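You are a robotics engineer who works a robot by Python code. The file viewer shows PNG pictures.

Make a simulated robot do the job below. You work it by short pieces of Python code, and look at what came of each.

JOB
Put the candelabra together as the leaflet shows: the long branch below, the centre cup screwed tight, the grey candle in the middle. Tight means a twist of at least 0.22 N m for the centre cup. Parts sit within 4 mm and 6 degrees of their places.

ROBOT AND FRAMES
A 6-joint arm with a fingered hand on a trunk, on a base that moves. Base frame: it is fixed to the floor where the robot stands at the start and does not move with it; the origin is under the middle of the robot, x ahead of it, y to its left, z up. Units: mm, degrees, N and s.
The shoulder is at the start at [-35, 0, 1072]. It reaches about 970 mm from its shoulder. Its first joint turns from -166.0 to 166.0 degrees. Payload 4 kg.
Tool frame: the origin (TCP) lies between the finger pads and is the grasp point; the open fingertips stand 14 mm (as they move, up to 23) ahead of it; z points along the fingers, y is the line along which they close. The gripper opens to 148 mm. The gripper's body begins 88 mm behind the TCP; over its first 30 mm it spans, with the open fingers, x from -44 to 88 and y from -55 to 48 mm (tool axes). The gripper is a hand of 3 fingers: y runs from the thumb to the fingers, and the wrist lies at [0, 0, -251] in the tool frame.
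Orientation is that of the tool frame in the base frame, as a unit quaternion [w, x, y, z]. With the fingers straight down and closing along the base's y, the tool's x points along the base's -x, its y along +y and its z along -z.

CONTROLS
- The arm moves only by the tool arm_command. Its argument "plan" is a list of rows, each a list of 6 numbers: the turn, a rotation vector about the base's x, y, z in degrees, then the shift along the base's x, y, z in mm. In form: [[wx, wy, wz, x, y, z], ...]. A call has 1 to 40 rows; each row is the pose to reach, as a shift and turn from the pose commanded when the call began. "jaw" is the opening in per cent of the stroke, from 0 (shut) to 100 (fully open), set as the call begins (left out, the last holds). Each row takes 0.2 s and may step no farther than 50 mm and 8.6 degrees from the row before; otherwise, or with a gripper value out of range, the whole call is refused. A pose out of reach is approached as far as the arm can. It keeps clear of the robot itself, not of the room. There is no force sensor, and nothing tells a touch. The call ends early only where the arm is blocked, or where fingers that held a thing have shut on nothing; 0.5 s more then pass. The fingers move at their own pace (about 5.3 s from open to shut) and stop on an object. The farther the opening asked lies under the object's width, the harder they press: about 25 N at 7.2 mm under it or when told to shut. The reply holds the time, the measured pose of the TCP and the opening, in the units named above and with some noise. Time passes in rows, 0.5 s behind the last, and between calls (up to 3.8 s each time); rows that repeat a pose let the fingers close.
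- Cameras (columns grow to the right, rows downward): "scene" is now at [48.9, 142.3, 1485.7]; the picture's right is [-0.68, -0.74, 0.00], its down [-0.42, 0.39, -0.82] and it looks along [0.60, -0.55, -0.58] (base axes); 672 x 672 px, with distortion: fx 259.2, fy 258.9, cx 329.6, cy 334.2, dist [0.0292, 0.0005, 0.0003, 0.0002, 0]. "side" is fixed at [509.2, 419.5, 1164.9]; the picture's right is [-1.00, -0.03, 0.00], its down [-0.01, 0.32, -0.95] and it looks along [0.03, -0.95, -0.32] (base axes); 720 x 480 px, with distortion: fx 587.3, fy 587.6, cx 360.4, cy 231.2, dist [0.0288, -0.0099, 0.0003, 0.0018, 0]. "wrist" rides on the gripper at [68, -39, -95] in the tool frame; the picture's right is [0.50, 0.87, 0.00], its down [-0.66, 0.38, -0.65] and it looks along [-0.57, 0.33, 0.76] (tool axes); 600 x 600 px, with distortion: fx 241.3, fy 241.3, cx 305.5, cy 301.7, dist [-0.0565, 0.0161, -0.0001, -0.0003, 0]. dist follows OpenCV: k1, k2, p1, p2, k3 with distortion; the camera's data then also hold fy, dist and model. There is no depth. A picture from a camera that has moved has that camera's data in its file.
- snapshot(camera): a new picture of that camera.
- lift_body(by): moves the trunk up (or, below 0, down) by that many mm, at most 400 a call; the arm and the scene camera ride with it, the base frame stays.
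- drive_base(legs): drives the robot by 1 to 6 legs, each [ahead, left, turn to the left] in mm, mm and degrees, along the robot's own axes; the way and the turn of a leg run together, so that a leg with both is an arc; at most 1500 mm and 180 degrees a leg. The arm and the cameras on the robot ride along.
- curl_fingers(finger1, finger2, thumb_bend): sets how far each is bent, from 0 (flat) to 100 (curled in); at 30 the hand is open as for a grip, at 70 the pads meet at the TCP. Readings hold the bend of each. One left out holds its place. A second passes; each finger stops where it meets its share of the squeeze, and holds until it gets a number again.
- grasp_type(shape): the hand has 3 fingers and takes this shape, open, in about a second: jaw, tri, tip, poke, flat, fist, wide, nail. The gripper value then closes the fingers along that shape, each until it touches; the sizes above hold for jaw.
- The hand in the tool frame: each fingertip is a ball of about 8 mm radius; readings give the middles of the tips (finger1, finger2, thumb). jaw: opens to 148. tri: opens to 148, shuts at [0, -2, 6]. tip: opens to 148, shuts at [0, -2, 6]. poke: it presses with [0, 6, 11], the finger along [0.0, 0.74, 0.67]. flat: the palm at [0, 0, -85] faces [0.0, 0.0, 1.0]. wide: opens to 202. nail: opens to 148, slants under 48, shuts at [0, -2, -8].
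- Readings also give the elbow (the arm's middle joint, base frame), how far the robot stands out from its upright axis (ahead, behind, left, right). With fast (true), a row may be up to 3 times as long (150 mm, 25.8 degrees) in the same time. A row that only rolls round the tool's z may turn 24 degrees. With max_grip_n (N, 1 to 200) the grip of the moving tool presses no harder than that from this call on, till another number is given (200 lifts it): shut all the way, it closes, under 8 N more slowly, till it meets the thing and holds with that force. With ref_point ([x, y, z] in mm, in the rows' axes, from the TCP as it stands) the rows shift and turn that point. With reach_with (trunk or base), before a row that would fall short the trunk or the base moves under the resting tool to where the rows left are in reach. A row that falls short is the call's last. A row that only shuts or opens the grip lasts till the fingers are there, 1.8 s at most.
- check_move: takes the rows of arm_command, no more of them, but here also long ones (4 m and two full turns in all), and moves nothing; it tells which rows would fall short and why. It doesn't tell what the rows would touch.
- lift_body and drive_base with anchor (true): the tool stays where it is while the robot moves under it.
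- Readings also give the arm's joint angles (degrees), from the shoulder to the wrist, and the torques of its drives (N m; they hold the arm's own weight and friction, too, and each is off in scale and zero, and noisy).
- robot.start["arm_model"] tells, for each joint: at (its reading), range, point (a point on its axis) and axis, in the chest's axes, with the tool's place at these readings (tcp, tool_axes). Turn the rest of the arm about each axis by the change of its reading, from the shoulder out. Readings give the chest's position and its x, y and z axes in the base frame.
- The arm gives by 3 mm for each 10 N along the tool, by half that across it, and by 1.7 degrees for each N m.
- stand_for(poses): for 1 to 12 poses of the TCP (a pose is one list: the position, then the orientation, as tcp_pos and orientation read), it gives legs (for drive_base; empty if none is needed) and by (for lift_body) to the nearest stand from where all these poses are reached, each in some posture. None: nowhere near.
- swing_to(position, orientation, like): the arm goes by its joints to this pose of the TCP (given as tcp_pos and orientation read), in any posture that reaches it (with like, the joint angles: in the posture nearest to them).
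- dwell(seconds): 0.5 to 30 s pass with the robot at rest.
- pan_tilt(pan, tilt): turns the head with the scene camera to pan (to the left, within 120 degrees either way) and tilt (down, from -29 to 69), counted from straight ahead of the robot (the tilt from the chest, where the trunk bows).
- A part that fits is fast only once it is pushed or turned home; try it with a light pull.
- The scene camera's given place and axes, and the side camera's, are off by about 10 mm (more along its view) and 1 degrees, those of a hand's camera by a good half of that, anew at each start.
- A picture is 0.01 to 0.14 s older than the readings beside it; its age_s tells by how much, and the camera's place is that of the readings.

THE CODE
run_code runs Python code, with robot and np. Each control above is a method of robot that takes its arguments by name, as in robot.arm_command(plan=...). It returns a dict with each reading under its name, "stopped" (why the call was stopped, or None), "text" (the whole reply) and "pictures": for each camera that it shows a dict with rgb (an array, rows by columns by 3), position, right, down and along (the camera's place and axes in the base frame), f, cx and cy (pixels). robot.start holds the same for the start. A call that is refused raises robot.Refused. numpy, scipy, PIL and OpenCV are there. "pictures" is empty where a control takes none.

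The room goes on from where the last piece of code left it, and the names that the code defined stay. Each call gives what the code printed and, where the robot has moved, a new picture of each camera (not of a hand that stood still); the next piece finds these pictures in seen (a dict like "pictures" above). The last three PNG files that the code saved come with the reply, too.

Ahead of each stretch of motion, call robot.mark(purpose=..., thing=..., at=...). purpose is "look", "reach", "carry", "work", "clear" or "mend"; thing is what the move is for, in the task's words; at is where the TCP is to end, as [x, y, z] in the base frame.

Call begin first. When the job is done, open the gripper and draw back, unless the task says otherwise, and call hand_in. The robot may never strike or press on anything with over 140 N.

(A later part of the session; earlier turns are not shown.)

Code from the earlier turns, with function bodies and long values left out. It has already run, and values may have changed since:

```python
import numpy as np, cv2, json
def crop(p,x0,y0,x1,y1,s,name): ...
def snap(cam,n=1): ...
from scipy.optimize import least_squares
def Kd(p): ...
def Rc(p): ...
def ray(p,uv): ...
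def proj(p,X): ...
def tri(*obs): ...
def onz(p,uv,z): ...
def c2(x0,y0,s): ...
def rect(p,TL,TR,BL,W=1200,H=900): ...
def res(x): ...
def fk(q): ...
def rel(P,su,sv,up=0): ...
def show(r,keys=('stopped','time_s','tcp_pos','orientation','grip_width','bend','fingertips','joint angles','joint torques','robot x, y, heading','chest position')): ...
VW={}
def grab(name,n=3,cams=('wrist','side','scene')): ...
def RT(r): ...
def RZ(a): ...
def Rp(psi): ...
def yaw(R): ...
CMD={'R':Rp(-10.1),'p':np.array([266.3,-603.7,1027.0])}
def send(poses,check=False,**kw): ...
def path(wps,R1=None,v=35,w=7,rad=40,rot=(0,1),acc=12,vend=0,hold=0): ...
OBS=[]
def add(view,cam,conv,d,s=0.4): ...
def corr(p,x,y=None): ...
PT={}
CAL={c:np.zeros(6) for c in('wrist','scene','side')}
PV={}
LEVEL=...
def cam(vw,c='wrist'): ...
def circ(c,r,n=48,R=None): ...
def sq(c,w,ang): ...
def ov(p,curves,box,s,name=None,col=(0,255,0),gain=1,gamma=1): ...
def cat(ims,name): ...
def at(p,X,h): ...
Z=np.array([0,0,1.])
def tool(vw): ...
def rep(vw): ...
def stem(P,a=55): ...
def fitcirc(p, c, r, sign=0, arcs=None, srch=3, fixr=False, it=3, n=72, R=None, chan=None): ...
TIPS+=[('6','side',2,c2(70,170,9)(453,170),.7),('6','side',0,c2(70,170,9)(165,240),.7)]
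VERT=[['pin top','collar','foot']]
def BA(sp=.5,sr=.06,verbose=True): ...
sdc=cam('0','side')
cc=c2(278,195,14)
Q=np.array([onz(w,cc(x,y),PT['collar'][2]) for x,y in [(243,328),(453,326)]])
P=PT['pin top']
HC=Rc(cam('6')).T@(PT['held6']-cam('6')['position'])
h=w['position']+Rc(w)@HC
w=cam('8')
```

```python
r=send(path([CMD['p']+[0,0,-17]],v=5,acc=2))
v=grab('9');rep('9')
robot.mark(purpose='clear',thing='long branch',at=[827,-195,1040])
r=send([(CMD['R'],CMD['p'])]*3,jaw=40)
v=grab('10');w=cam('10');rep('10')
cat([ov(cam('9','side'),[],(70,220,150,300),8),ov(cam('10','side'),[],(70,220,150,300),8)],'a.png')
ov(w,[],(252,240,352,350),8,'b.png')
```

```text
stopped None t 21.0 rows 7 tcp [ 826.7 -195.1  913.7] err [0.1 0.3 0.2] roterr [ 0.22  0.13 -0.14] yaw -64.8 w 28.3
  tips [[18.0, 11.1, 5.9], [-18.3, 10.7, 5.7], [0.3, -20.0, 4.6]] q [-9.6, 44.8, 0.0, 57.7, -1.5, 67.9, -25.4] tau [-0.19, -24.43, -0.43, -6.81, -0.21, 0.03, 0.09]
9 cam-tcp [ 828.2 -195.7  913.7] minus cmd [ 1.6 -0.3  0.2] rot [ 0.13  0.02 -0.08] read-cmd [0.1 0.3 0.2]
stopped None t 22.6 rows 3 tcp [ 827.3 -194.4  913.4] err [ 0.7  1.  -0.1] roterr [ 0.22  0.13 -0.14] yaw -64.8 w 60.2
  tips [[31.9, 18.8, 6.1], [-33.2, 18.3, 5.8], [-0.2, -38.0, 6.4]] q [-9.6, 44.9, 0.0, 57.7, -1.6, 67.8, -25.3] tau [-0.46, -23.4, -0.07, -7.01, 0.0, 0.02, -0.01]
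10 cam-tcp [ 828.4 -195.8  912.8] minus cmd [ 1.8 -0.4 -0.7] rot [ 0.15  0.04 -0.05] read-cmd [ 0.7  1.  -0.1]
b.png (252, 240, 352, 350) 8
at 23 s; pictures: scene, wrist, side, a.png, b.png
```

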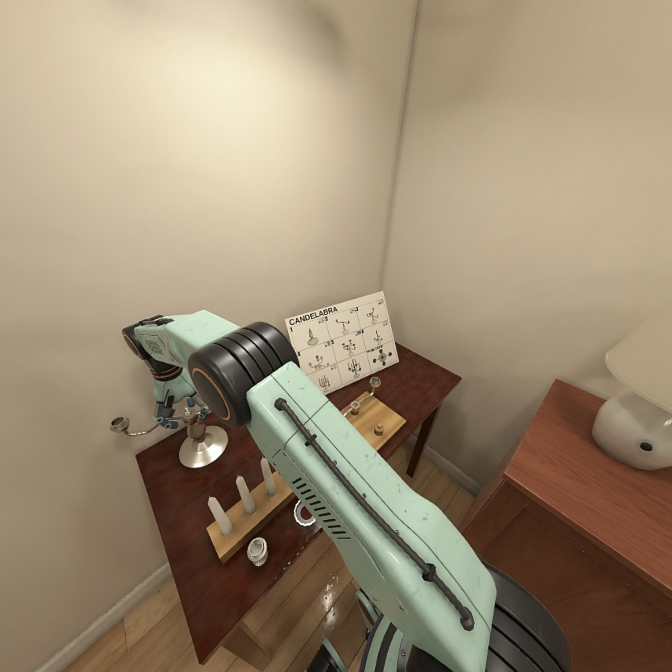

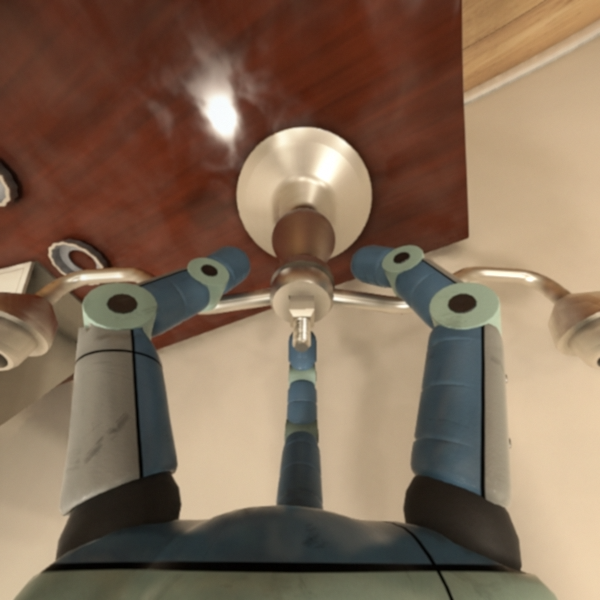

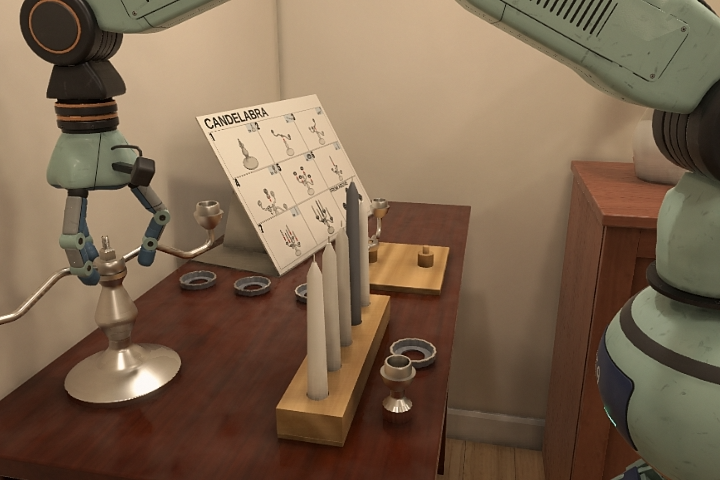

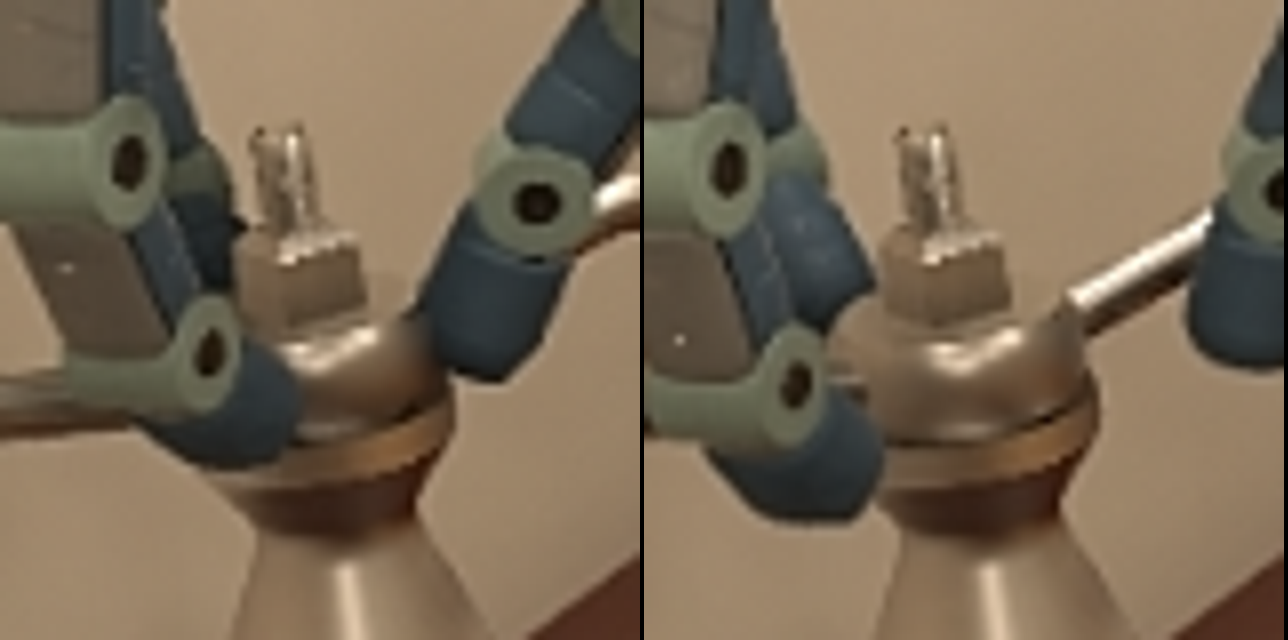

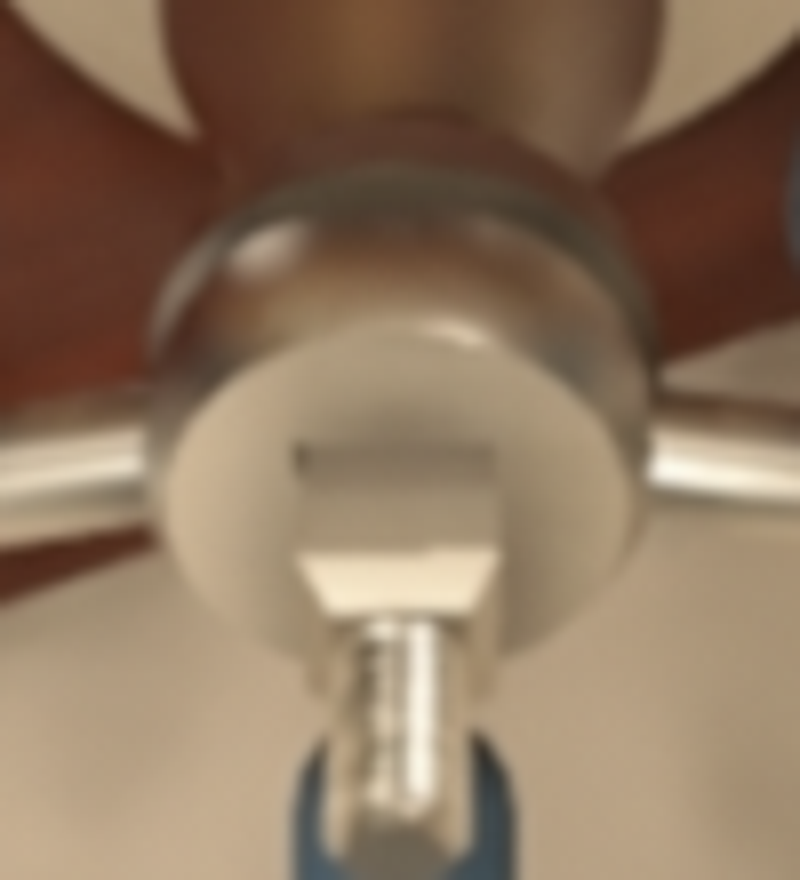

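```python
H=np.array([536.2,-560.4,808.6])
pl=path([CMD['p']+[0,0,115],H+[0,0,150],H],-40.1,v=40,rad=[55,70],rot=(.2,.75),acc=8)
print(send(pl,check=True))
robot.mark(purpose='reach',thing='short branch',at=H.tolist())
r=send(pl)
v=grab('11');w=cam('11');rep('11')
ov(w,[sq(PT['short hub'],12.5,80)],(200,200,400,400),5,'a.png')
```

```text
every row is in reach
fingertips at the last pose, as now bent (base frame): [[524.0, -526.0, 803.0], [574.0, -568.0, 803.0], [512.0, -590.0, 803.0]]
stopped None t 27.5 rows 23 tcp [ 536.7 -561.2  807.4] err [ 0.5 -0.8 -1.2] roterr [-0.14  0.29 -0.14] yaw -40.2 w 60.2
  tips [[31.9, 18.8, 6.1], [-33.2, 18.3, 5.8], [-0.2, -38.0, 6.4]] q [35.4, 36.8, 0.0, 98.4, 9.0, 37.4, -102.0] tau [1.73, -19.84, -0.12, -4.96, 0.05, -0.06, -0.04]
11 cam-tcp [ 537.7 -560.6  807.3] minus cmd [ 1.5 -0.2 -1.3] rot [ 0.05  0.28 -0.18] read-cmd [ 0.5 -0.8 -1.2]
a.png (200, 200, 400, 400) 5
at 28 s; pictures: scene, wrist, side, a.png
```

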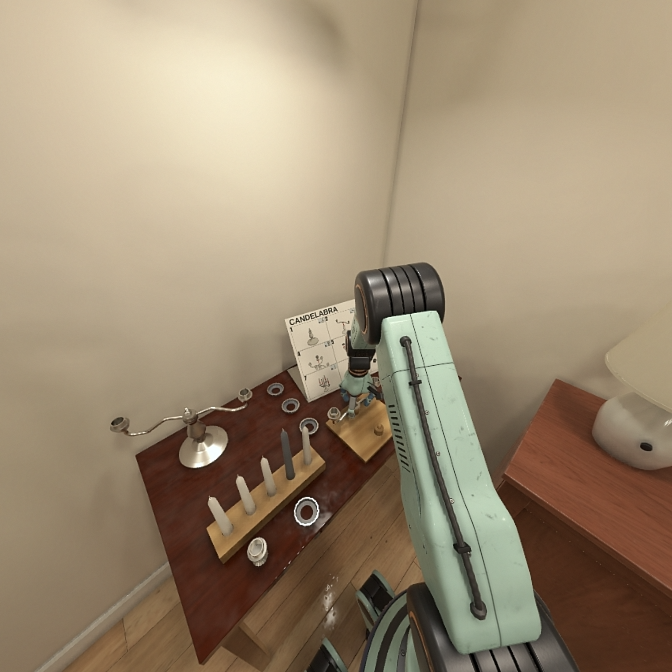

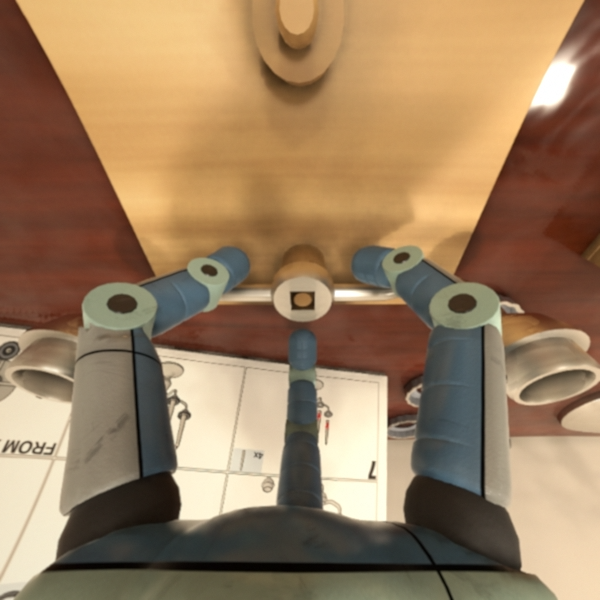

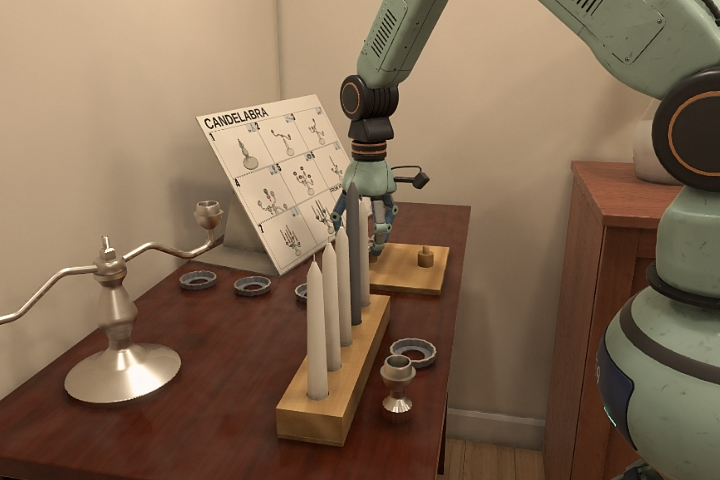

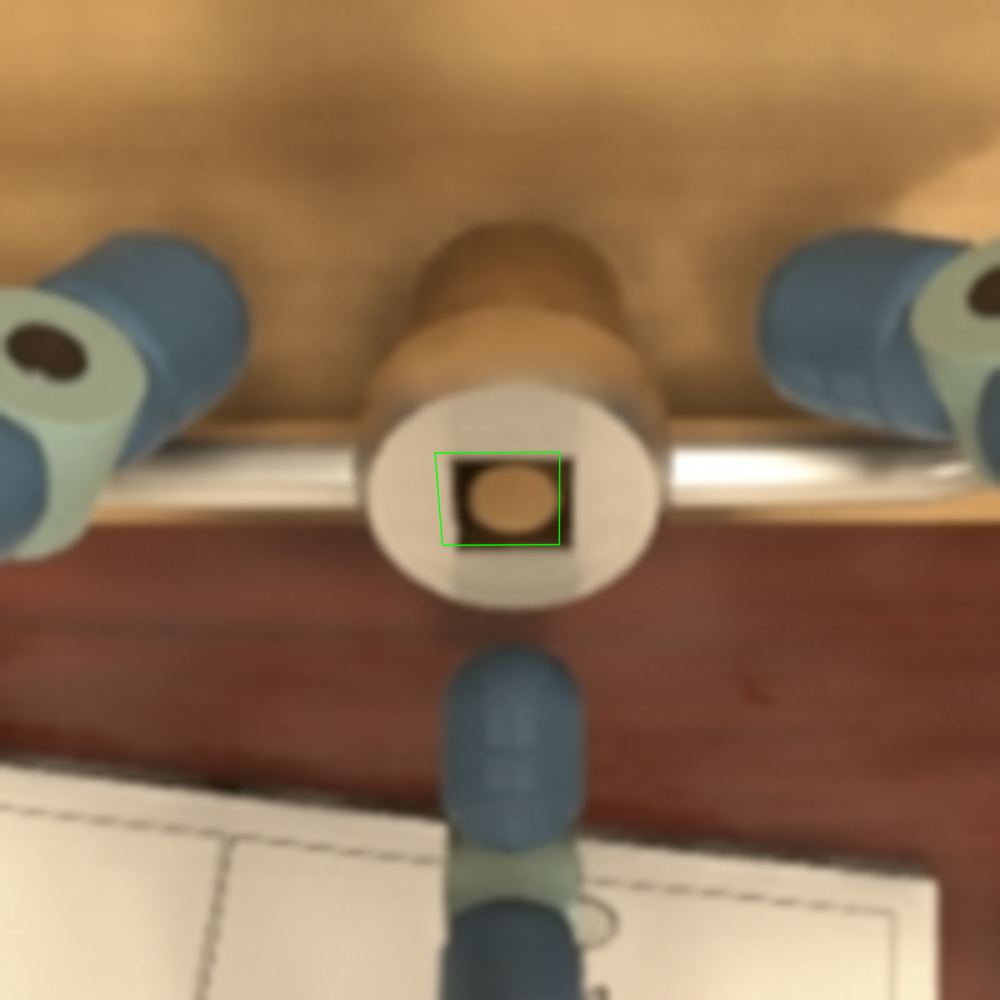

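```python
add('11','wrist',c2(200,200,5),{'short hub':(512,503),'leaf BL':(939,881)},.3)
r=send([(CMD['R'],CMD['p']+[-0.5,0.5,-0.3])]*7,jaw=0)
if 25<r['grip_width']<33:
    robot.mark(purpose='carry',thing='short branch',at=[827,-195,928])
    r=send(path([CMD['p']+[0,0,70]],v=20,acc=5))
v=grab('12');w=cam('12');rep('12')
ov(w,[],(200,200,400,400),5,'a.png')
```

```text
stopped None t 30.5 rows 7 tcp [ 536.4 -561.   807.1] err [ 0.7 -1.1 -1.2] roterr [-0.14  0.29 -0.14] yaw -40.2 w 30.7
  tips [[18.7, 9.3, 4.3], [-17.7, 10.0, 5.3], [0.3, -22.1, 5.3]] q [35.4, 36.7, 0.0, 98.5, 9.0, 37.3, -102.0] tau [2.36, -20.75, -0.2, -5.4, -0.09, -0.15, 0.04]
stopped None t 32.2 rows 7 tcp [ 536.6 -560.   879.1] err [ 0.9 -0.1  0.8] roterr [-0.14  0.29 -0.14] yaw -40.2 w 31.3
  tips [[19.0, 11.3, 4.7], [-17.7, 10.2, 5.2], [0.0, -20.8, 3.6]] q [36.1, 29.3, 0.0, 98.0, 7.8, 45.1, -101.1] tau [2.31, -19.21, -0.27, -6.6, -0.04, 0.11, -0.01]
12 cam-tcp [ 535.3 -560.3  876.8] minus cmd [-0.4 -0.4 -1.5] rot [-0.03  0.2  -0.17] read-cmd [ 0.9 -0.1  0.8]
a.png (200, 200, 400, 400) 5
at 32 s; pictures: scene, wrist, side, a.png
```

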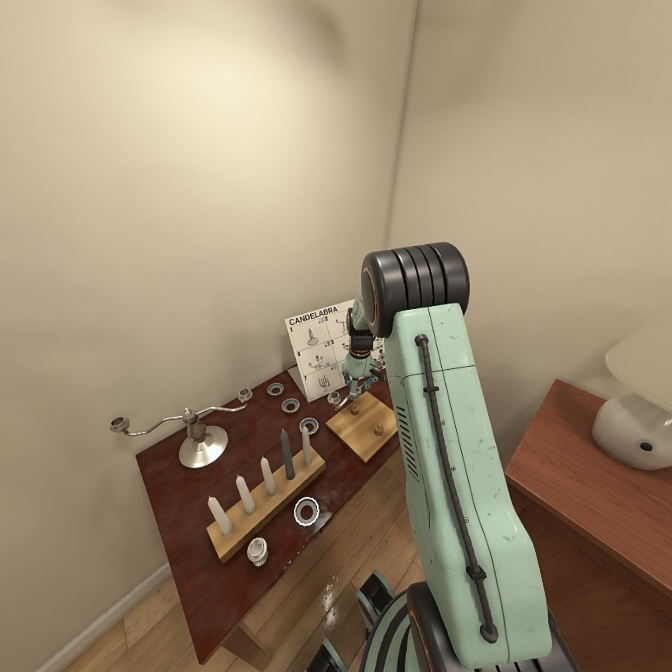

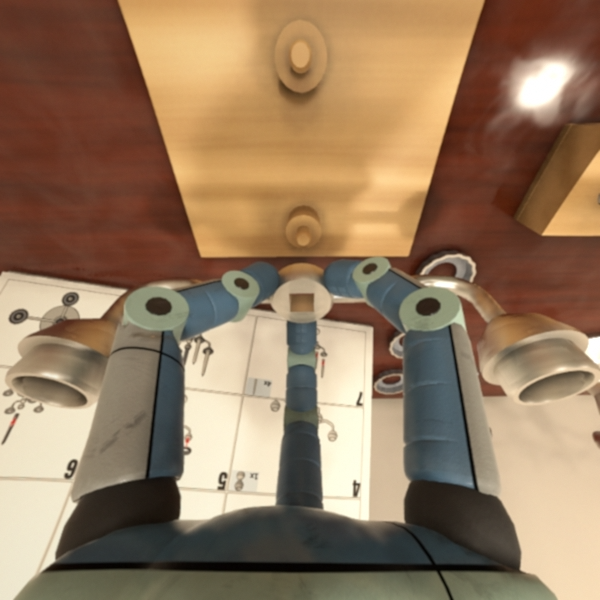

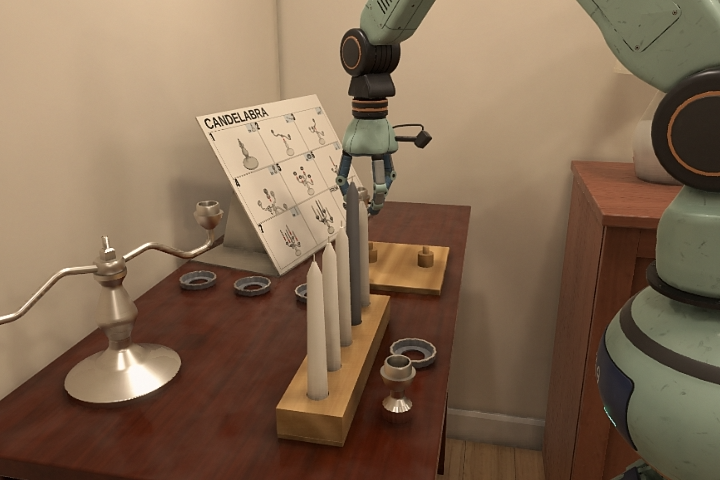

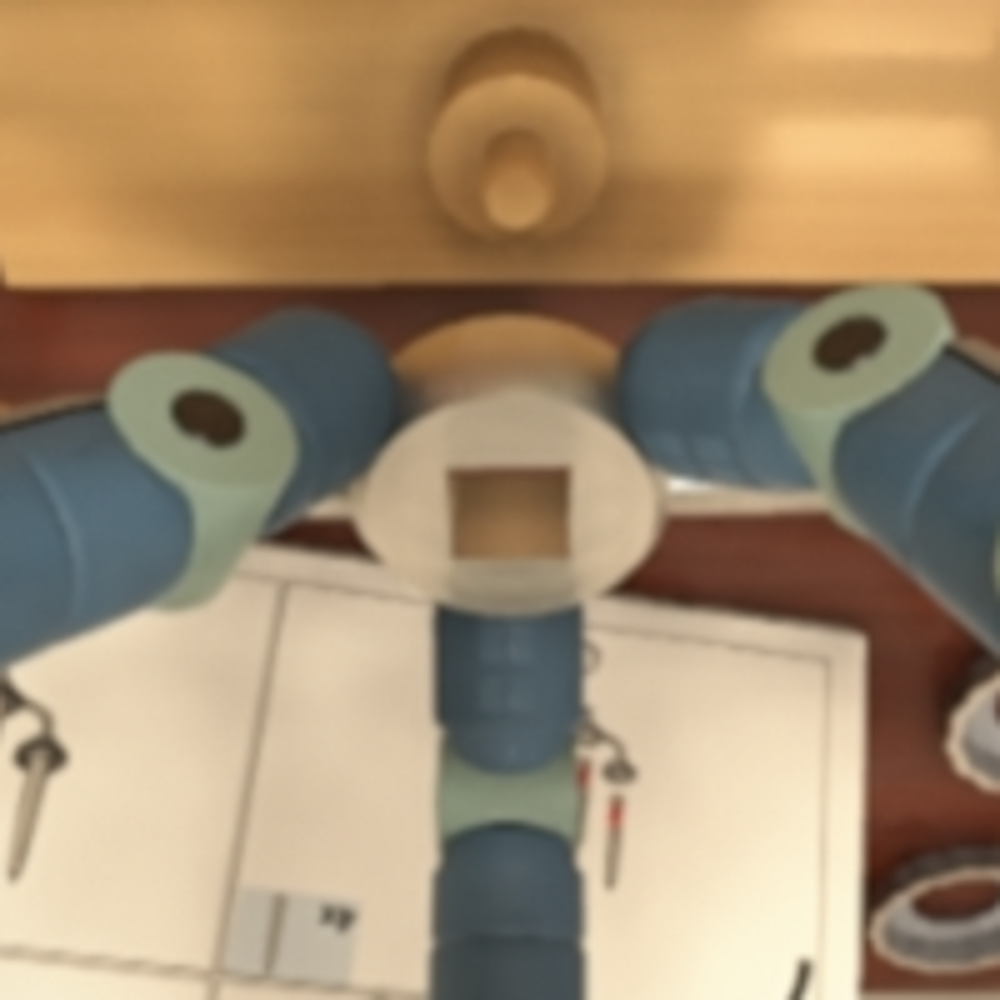

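```python
pl=path([[535,-545,1045],[800,-228,1045],[828,-196.3,995]],25.3,v=40,rad=[100,55],rot=(.3,.97),acc=10,hold=1)
print(send(pl,check=True))
r=send(pl)
v=grab('13');w=cam('13');rep('13')
h=w['position']+Rc(w)@HC;print('hole',h.round(2))
P=PT['pin top']
print(fitcirc(w,PT['foot'],66,1,arcs=[(100,220),(250,370)]))
cat([ov(w,[circ(P,4),sq(P-16*Z,12,55.3),circ(P-27*Z,15),sq(h,12.5,55.3)],(262,205,342,335),7),ov(w,[],(262,205,342,335),7)],'a.png');ov(cam('13','side'),[sq(h,12.5,55.3),circ(P,4)],(50,160,170,290),8,'b.png')
```

```text
every row is in reach
fingertips at the last pose, as now bent (base frame): [[807.0, -195.0, 990.0], [840.0, -181.0, 990.0], [837.0, -216.0, 991.0]]
stopped None t 36.7 rows 21 tcp [ 828.6 -198.3  993.7] err [ 0.6 -2.  -1.3] roterr [ 0.17  0.27 -0.23] yaw 25.1 w 31.8
  tips [[19.0, 11.3, 4.7], [-17.7, 10.2, 5.2], [0.0, -20.8, 3.6]] q [-9.6, 42.1, 0.0, 49.5, -1.6, 79.1, -115.5] tau [-0.45, -25.21, -0.21, -7.77, 0.01, -0.07, -0.02]
13 cam-tcp [ 828.9 -198.3  994.2] minus cmd [ 0.9 -2.  -0.8] rot [ 0.12  0.23 -0.17] read-cmd [ 0.6 -2.  -1.3]
hole [ 828.98 -197.38  995.2 ]
(array([ 829.11, -195.25,  766.71]), np.float64(66.32), 0.06)
b.png (50, 160, 170, 290) 8
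at 37 s; pictures: scene, wrist, side, a.png, b.png
```

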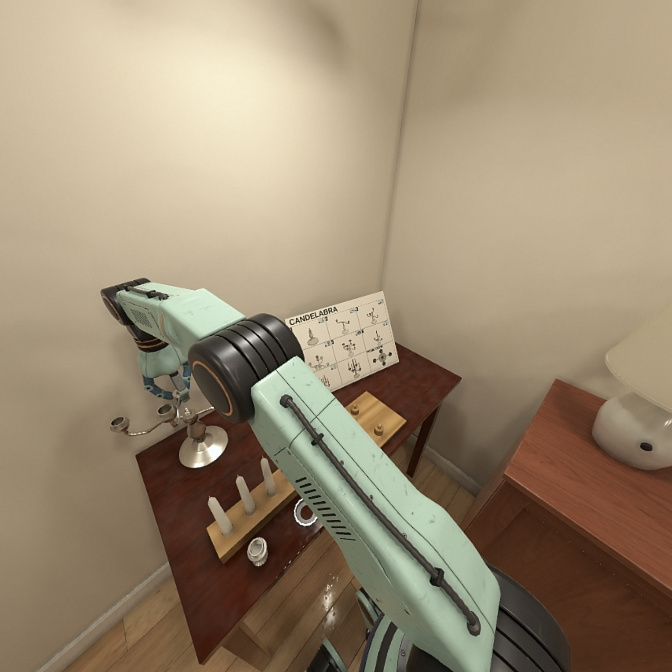

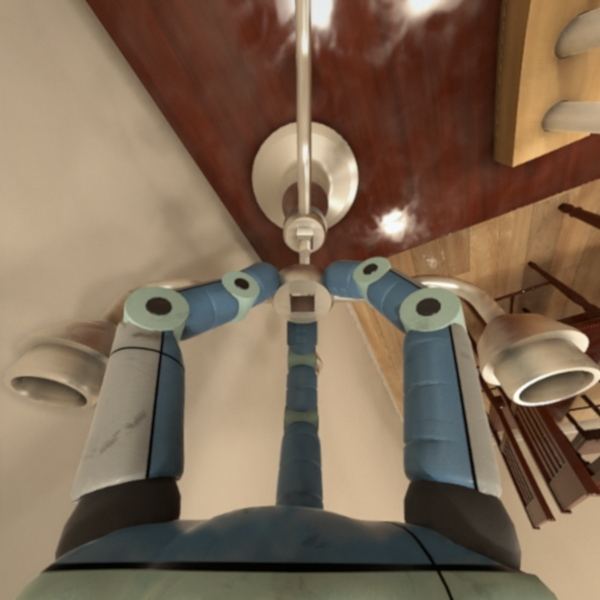

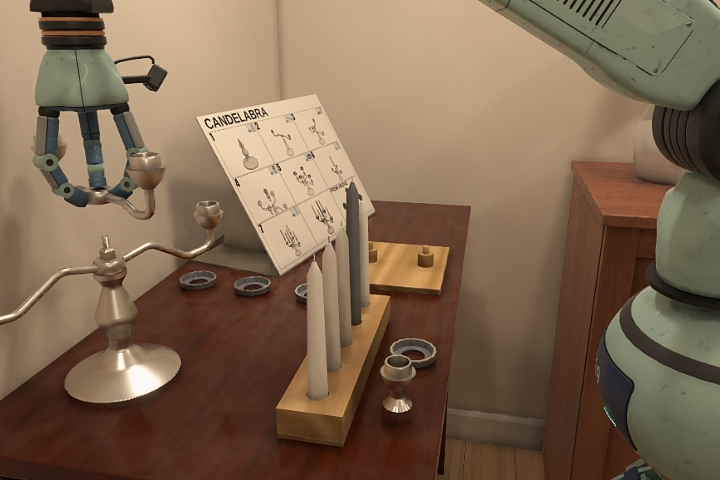

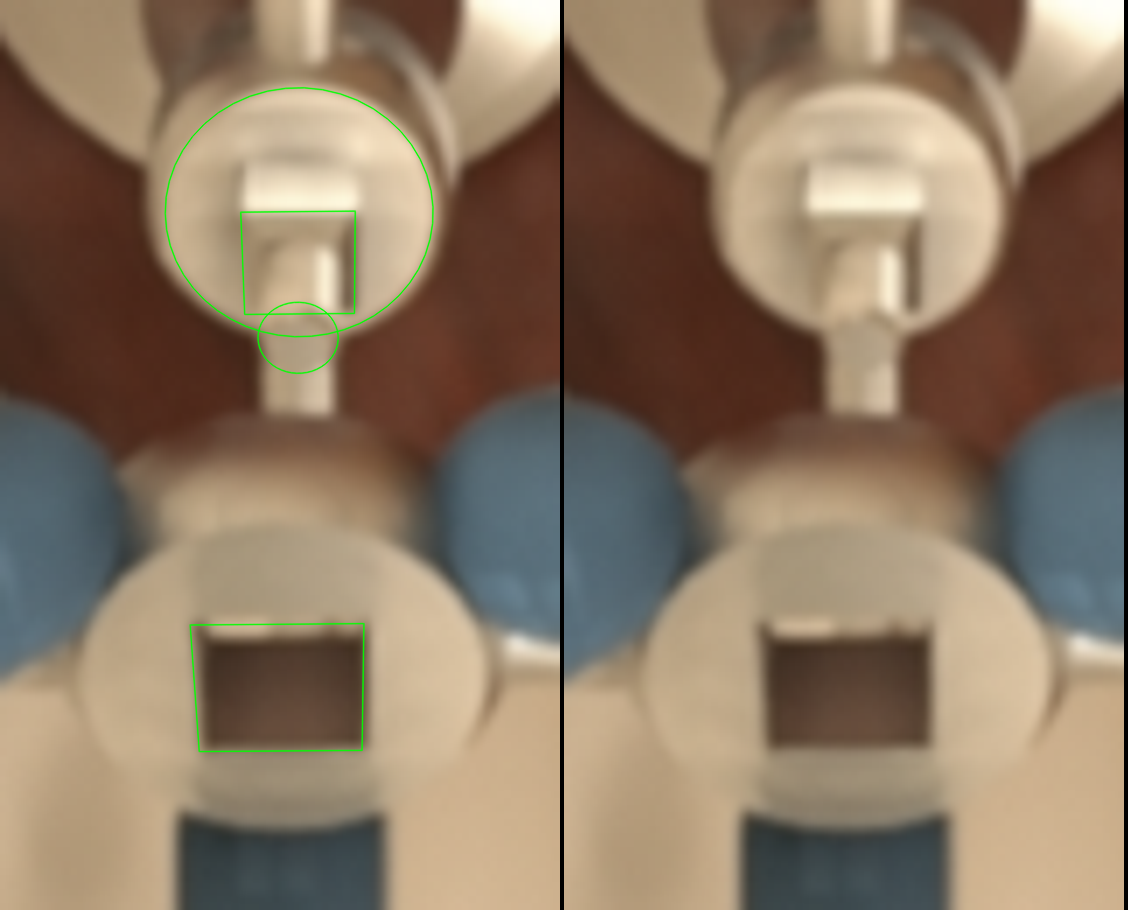

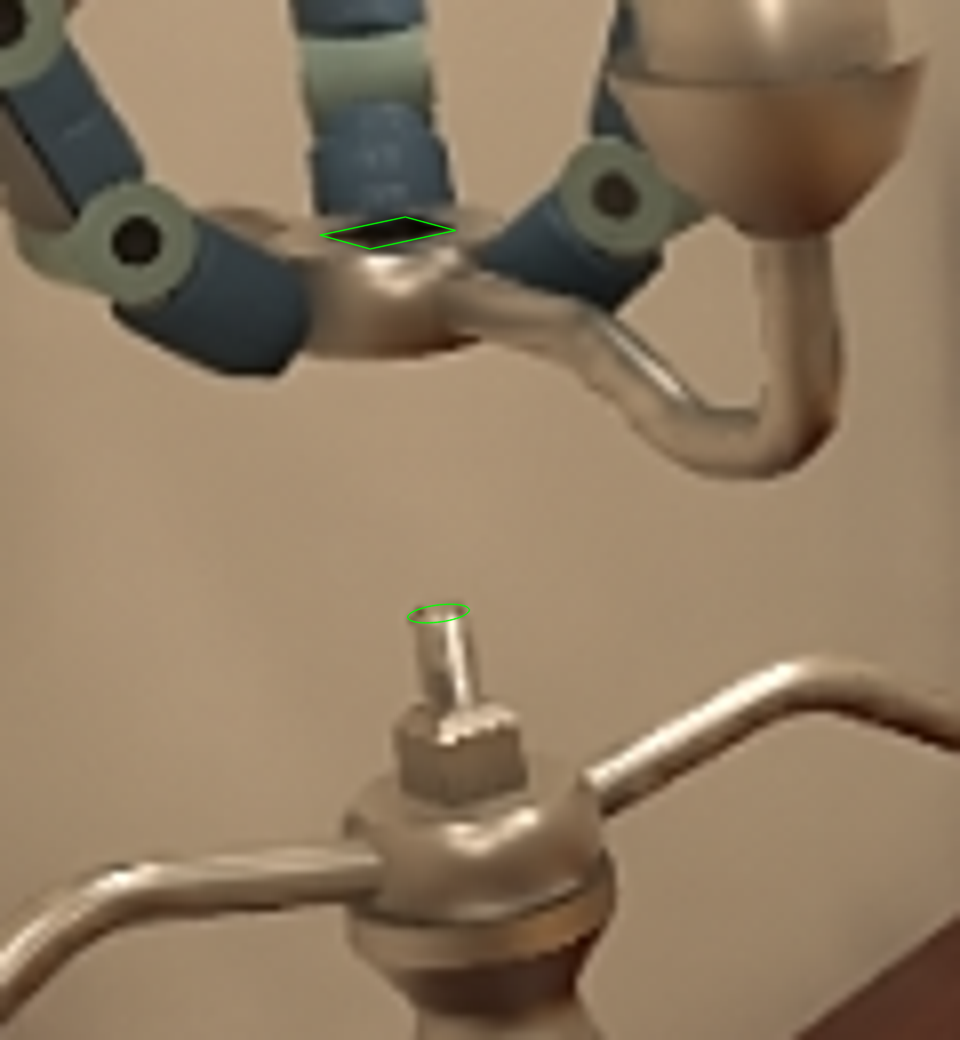

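```python
r=send(path([[828,-194.9,972],[828,-194.9,942.5]],25.4,v=14,acc=4))
v=grab('14');w=cam('14');rep('14')
h=w['position']+Rc(w)@HC;print('hole',h.round(2))
cat([ov(w,[],(262,240,342,330),7),ov(cam('14','side'),[],(70,210,150,290),8)],'a.png')
```

```text
stopped None t 38.4 rows 7 tcp [ 828.  -196.1  942.4] err [ 0.  -1.2 -0.1] roterr [ 0.17  0.27 -0.33] yaw 25.1 w 31.5
  tips [[18.5, 11.8, 4.9], [-18.1, 11.5, 4.6], [0.0, -20.8, 3.6]] q [-9.7, 43.8, 0.0, 54.9, -1.6, 72.0, -115.2] tau [-0.47, -25.35, -0.17, -7.77, -0.07, -0.08, 0.03]
14 cam-tcp [ 828.5 -195.8  942.8] minus cmd [ 0.5 -0.9  0.3] rot [ 0.08  0.28 -0.25] read-cmd [ 0.  -1.2 -0.1]
hole [ 828.59 -194.84  943.82]
at 38 s; pictures: scene, wrist, side, a.png
```

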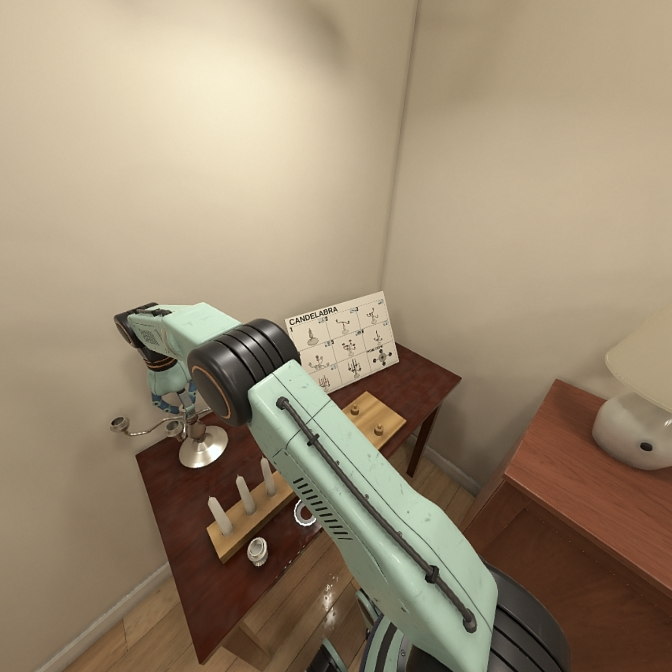

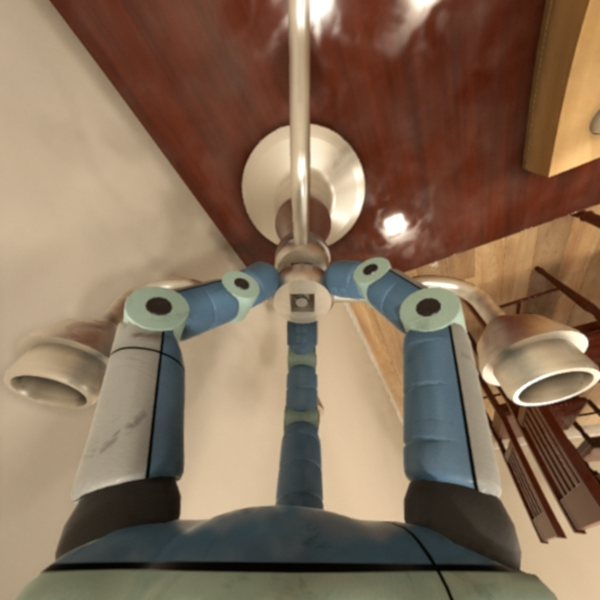

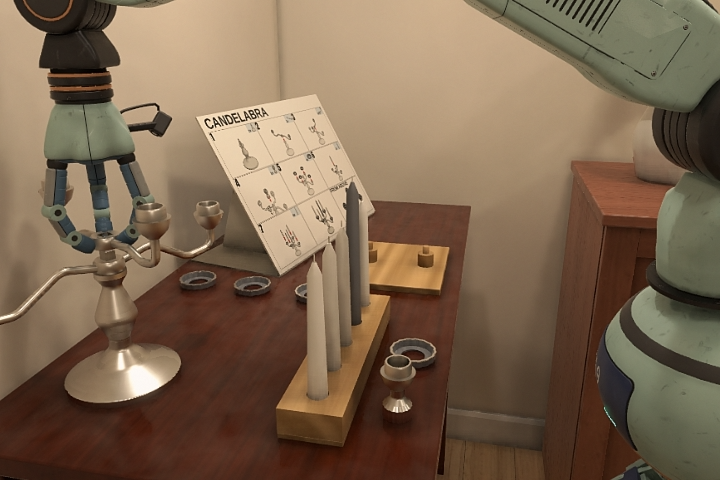

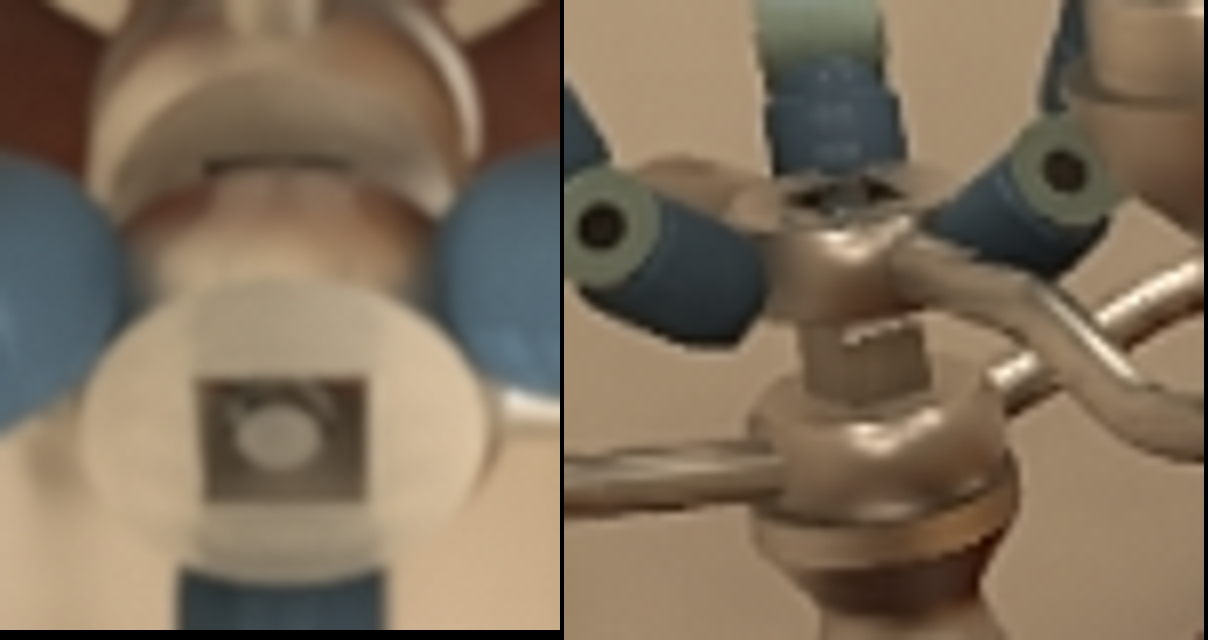

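```python
r=send(path([CMD['p']+[0.2,-0.2,-14]],v=3.5,acc=1.5))
v=grab('15');rep('15')
if r['tcp_pos'][2]-CMD['p'][2]<2.5:
    robot.mark(purpose='clear',thing='short branch',at=[828,-195,1050])
    r=send([(CMD['R'],CMD['p'])]*2,jaw=32)
v=grab('16');w=cam('16');rep('16')
cat([ov(cam('15','side'),[],(70,220,150,300),8),ov(cam('16','side'),[],(70,220,150,300),8)],'a.png')
ov(w,[],(252,240,352,350),8,'b.png')
```

```text
stopped None t 40.0 rows 7 tcp [ 828.7 -195.   928.3] err [ 0.5  0.1 -0.2] roterr [ 0.17  0.27 -0.33] yaw 25.1 w 31.5
  tips [[18.5, 11.8, 4.9], [-18.1, 11.5, 4.6], [0.0, -20.8, 3.6]] q [-9.7, 44.6, 0.0, 55.6, -1.6, 70.5, -115.2] tau [-0.2, -24.51, -0.1, -7.97, -0.03, -0.02, 0.02]
15 cam-tcp [ 828.5 -196.3  927.7] minus cmd [ 0.3 -1.2 -0.8] rot [ 0.09  0.18 -0.23] read-cmd [ 0.5  0.1 -0.2]
stopped None t 41.4 rows 2 tcp [ 828.7 -195.1  928.7] err [0.5 0.  0.2] roterr [ 0.2   0.16 -0.33] yaw 25.1 w 49.0
  tips [[27.7, 16.7, 5.8], [-28.4, 15.7, 4.6], [-0.8, -32.5, 6.0]] q [-9.6, 44.6, 0.0, 55.6, -1.6, 70.5, -115.3] tau [-0.89, -22.74, -0.7, -6.48, 0.09, -0.1, -0.01]
16 cam-tcp [ 828.4 -196.5  928.1] minus cmd [ 0.2 -1.4 -0.4] rot [ 0.13  0.12 -0.23] read-cmd [0.5 0.  0.2]
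b.png (252, 240, 352, 350) 8
at 41 s; pictures: scene, wrist, side, a.png, b.png
```

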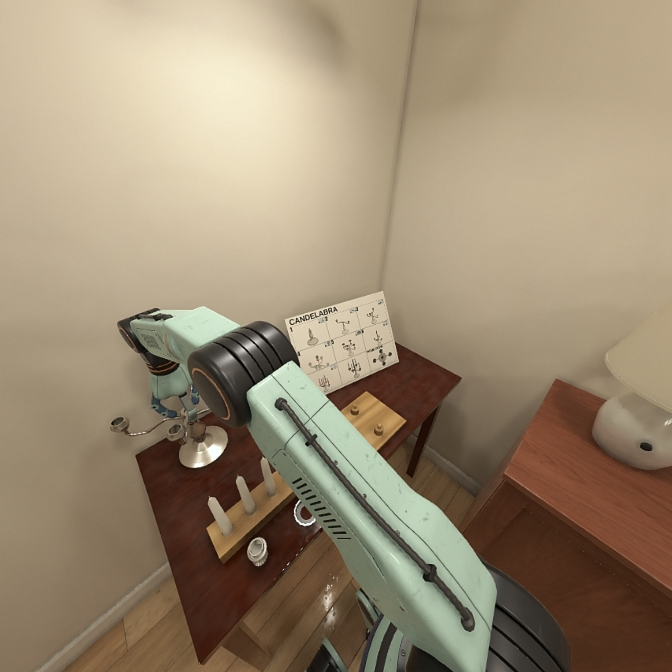

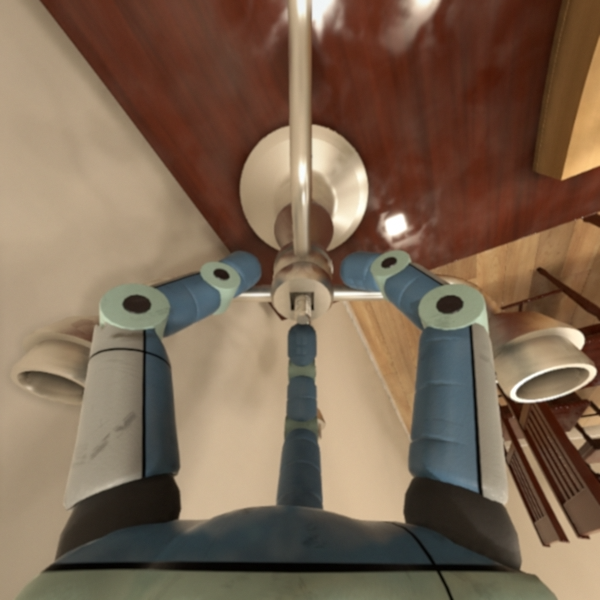

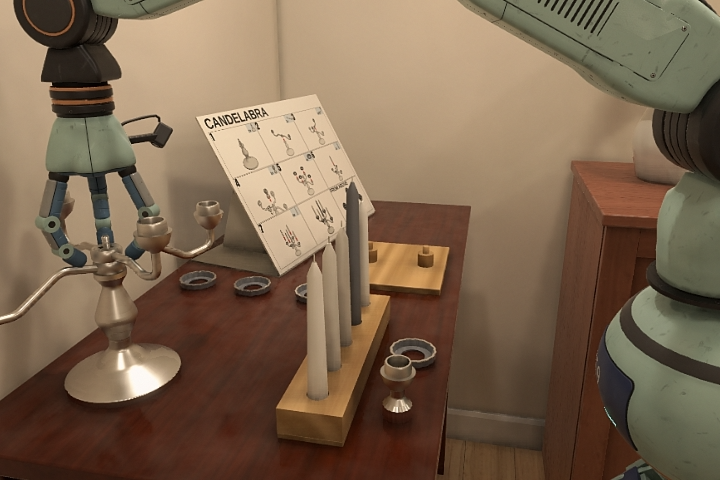

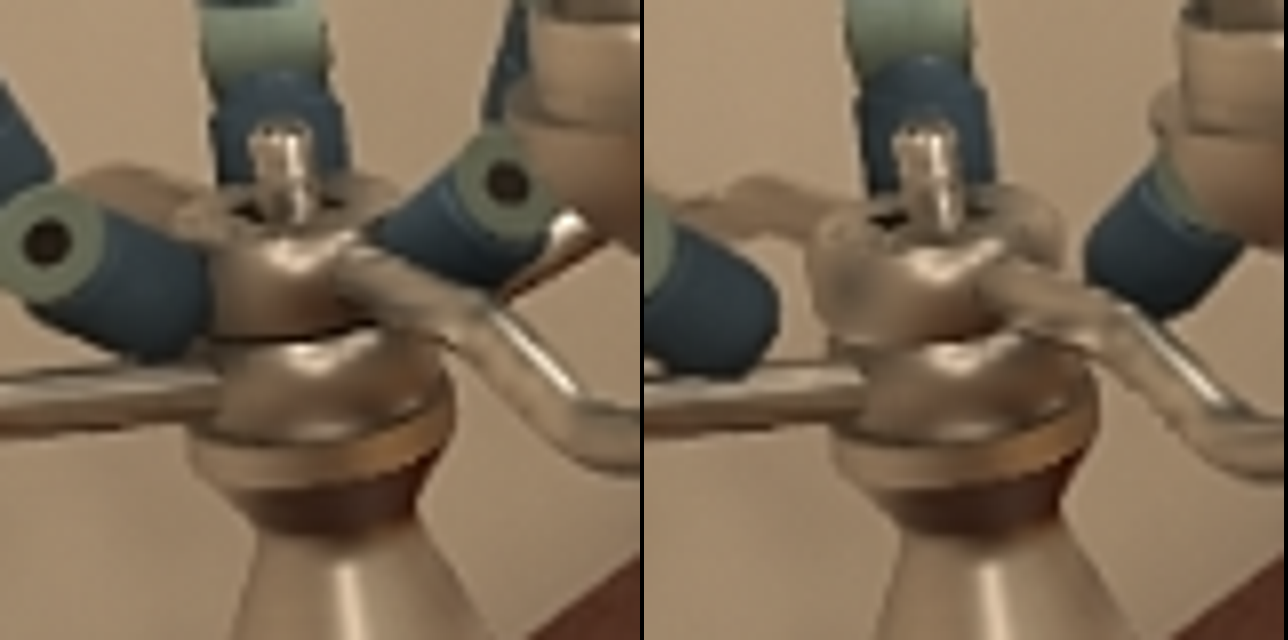

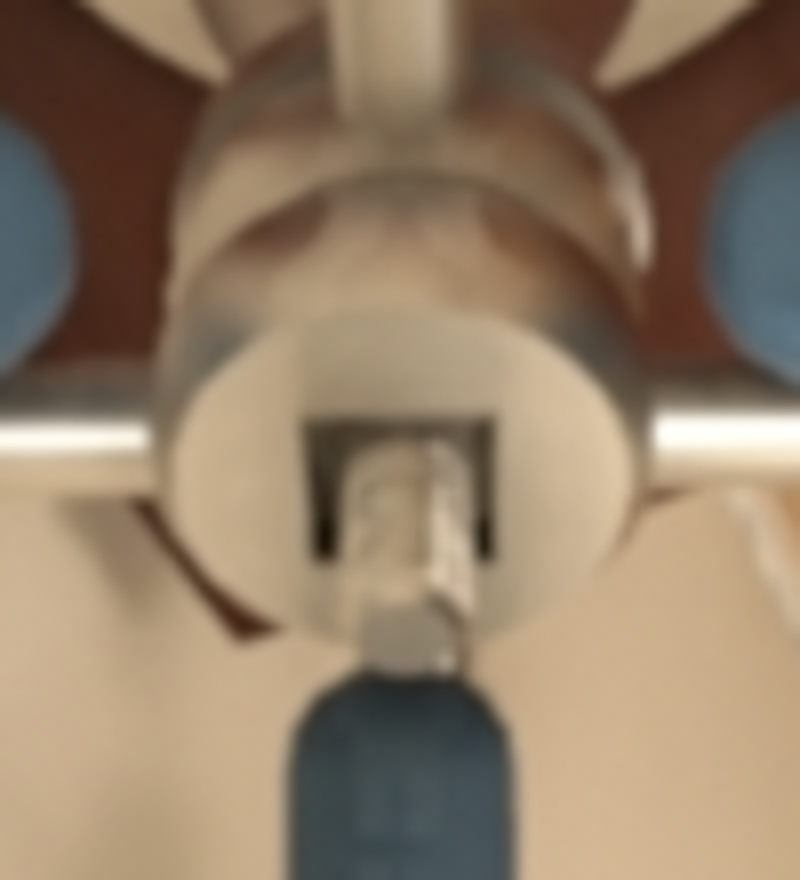

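```python
H=np.array([495.8,-127,0])
pl=path([CMD['p']+[0,0,105],H+1030*Z,H+862*Z],20,v=40,rad=[40,55],rot=(.2,.75),acc=8)
print(send(pl,check=True))
robot.mark(purpose='reach',thing='centre cup',at=[496,-127,829])
r=send(pl)
v=grab('17');w=cam('17');rep('17')
P=PT['cup top']
print(fitcirc(w,P,11.3,-1,srch=2.5))
cv=[circ(P,11.3),circ(P,13.7),circ(P-11.5*Z,19),circ([*P[:2],760],16),circ([*P[:2],774],16)]
cat([ov(w,cv,at(w,P-20*Z,55),6),ov(w,[],at(w,P-20*Z,55),6)],'a.png')
```

```text
every row is in reach
fingertips at the last pose, as now bent (base frame): [[465.0, -122.0, 856.0], [517.0, -103.0, 857.0], [507.0, -158.0, 856.0]]
stopped None t 46.0 rows 21 tcp [ 497.  -129.   860.5] err [ 1.2 -2.  -1.5] roterr [-0.11 -0.02 -0.08] yaw 19.9 w 48.0
  tips [[27.7, 16.7, 5.8], [-28.3, 15.4, 5.3], [-0.8, -32.5, 6.0]] q [-20.8, 10.4, 0.0, 136.7, -8.8, 23.9, -91.4] tau [-0.11, -11.74, -0.22, -3.22, -0.05, -0.09, 0.0]
17 cam-tcp [ 496.4 -128.9  861. ] minus cmd [ 0.6 -1.9 -1. ] rot [-0.09 -0.28 -0.07] read-cmd [ 1.2 -2.  -1.5]
(array([ 494.8 , -126.34,  826.96]), np.float64(10.55), 0.33)
at 46 s; pictures: scene, wrist, side, a.png
```

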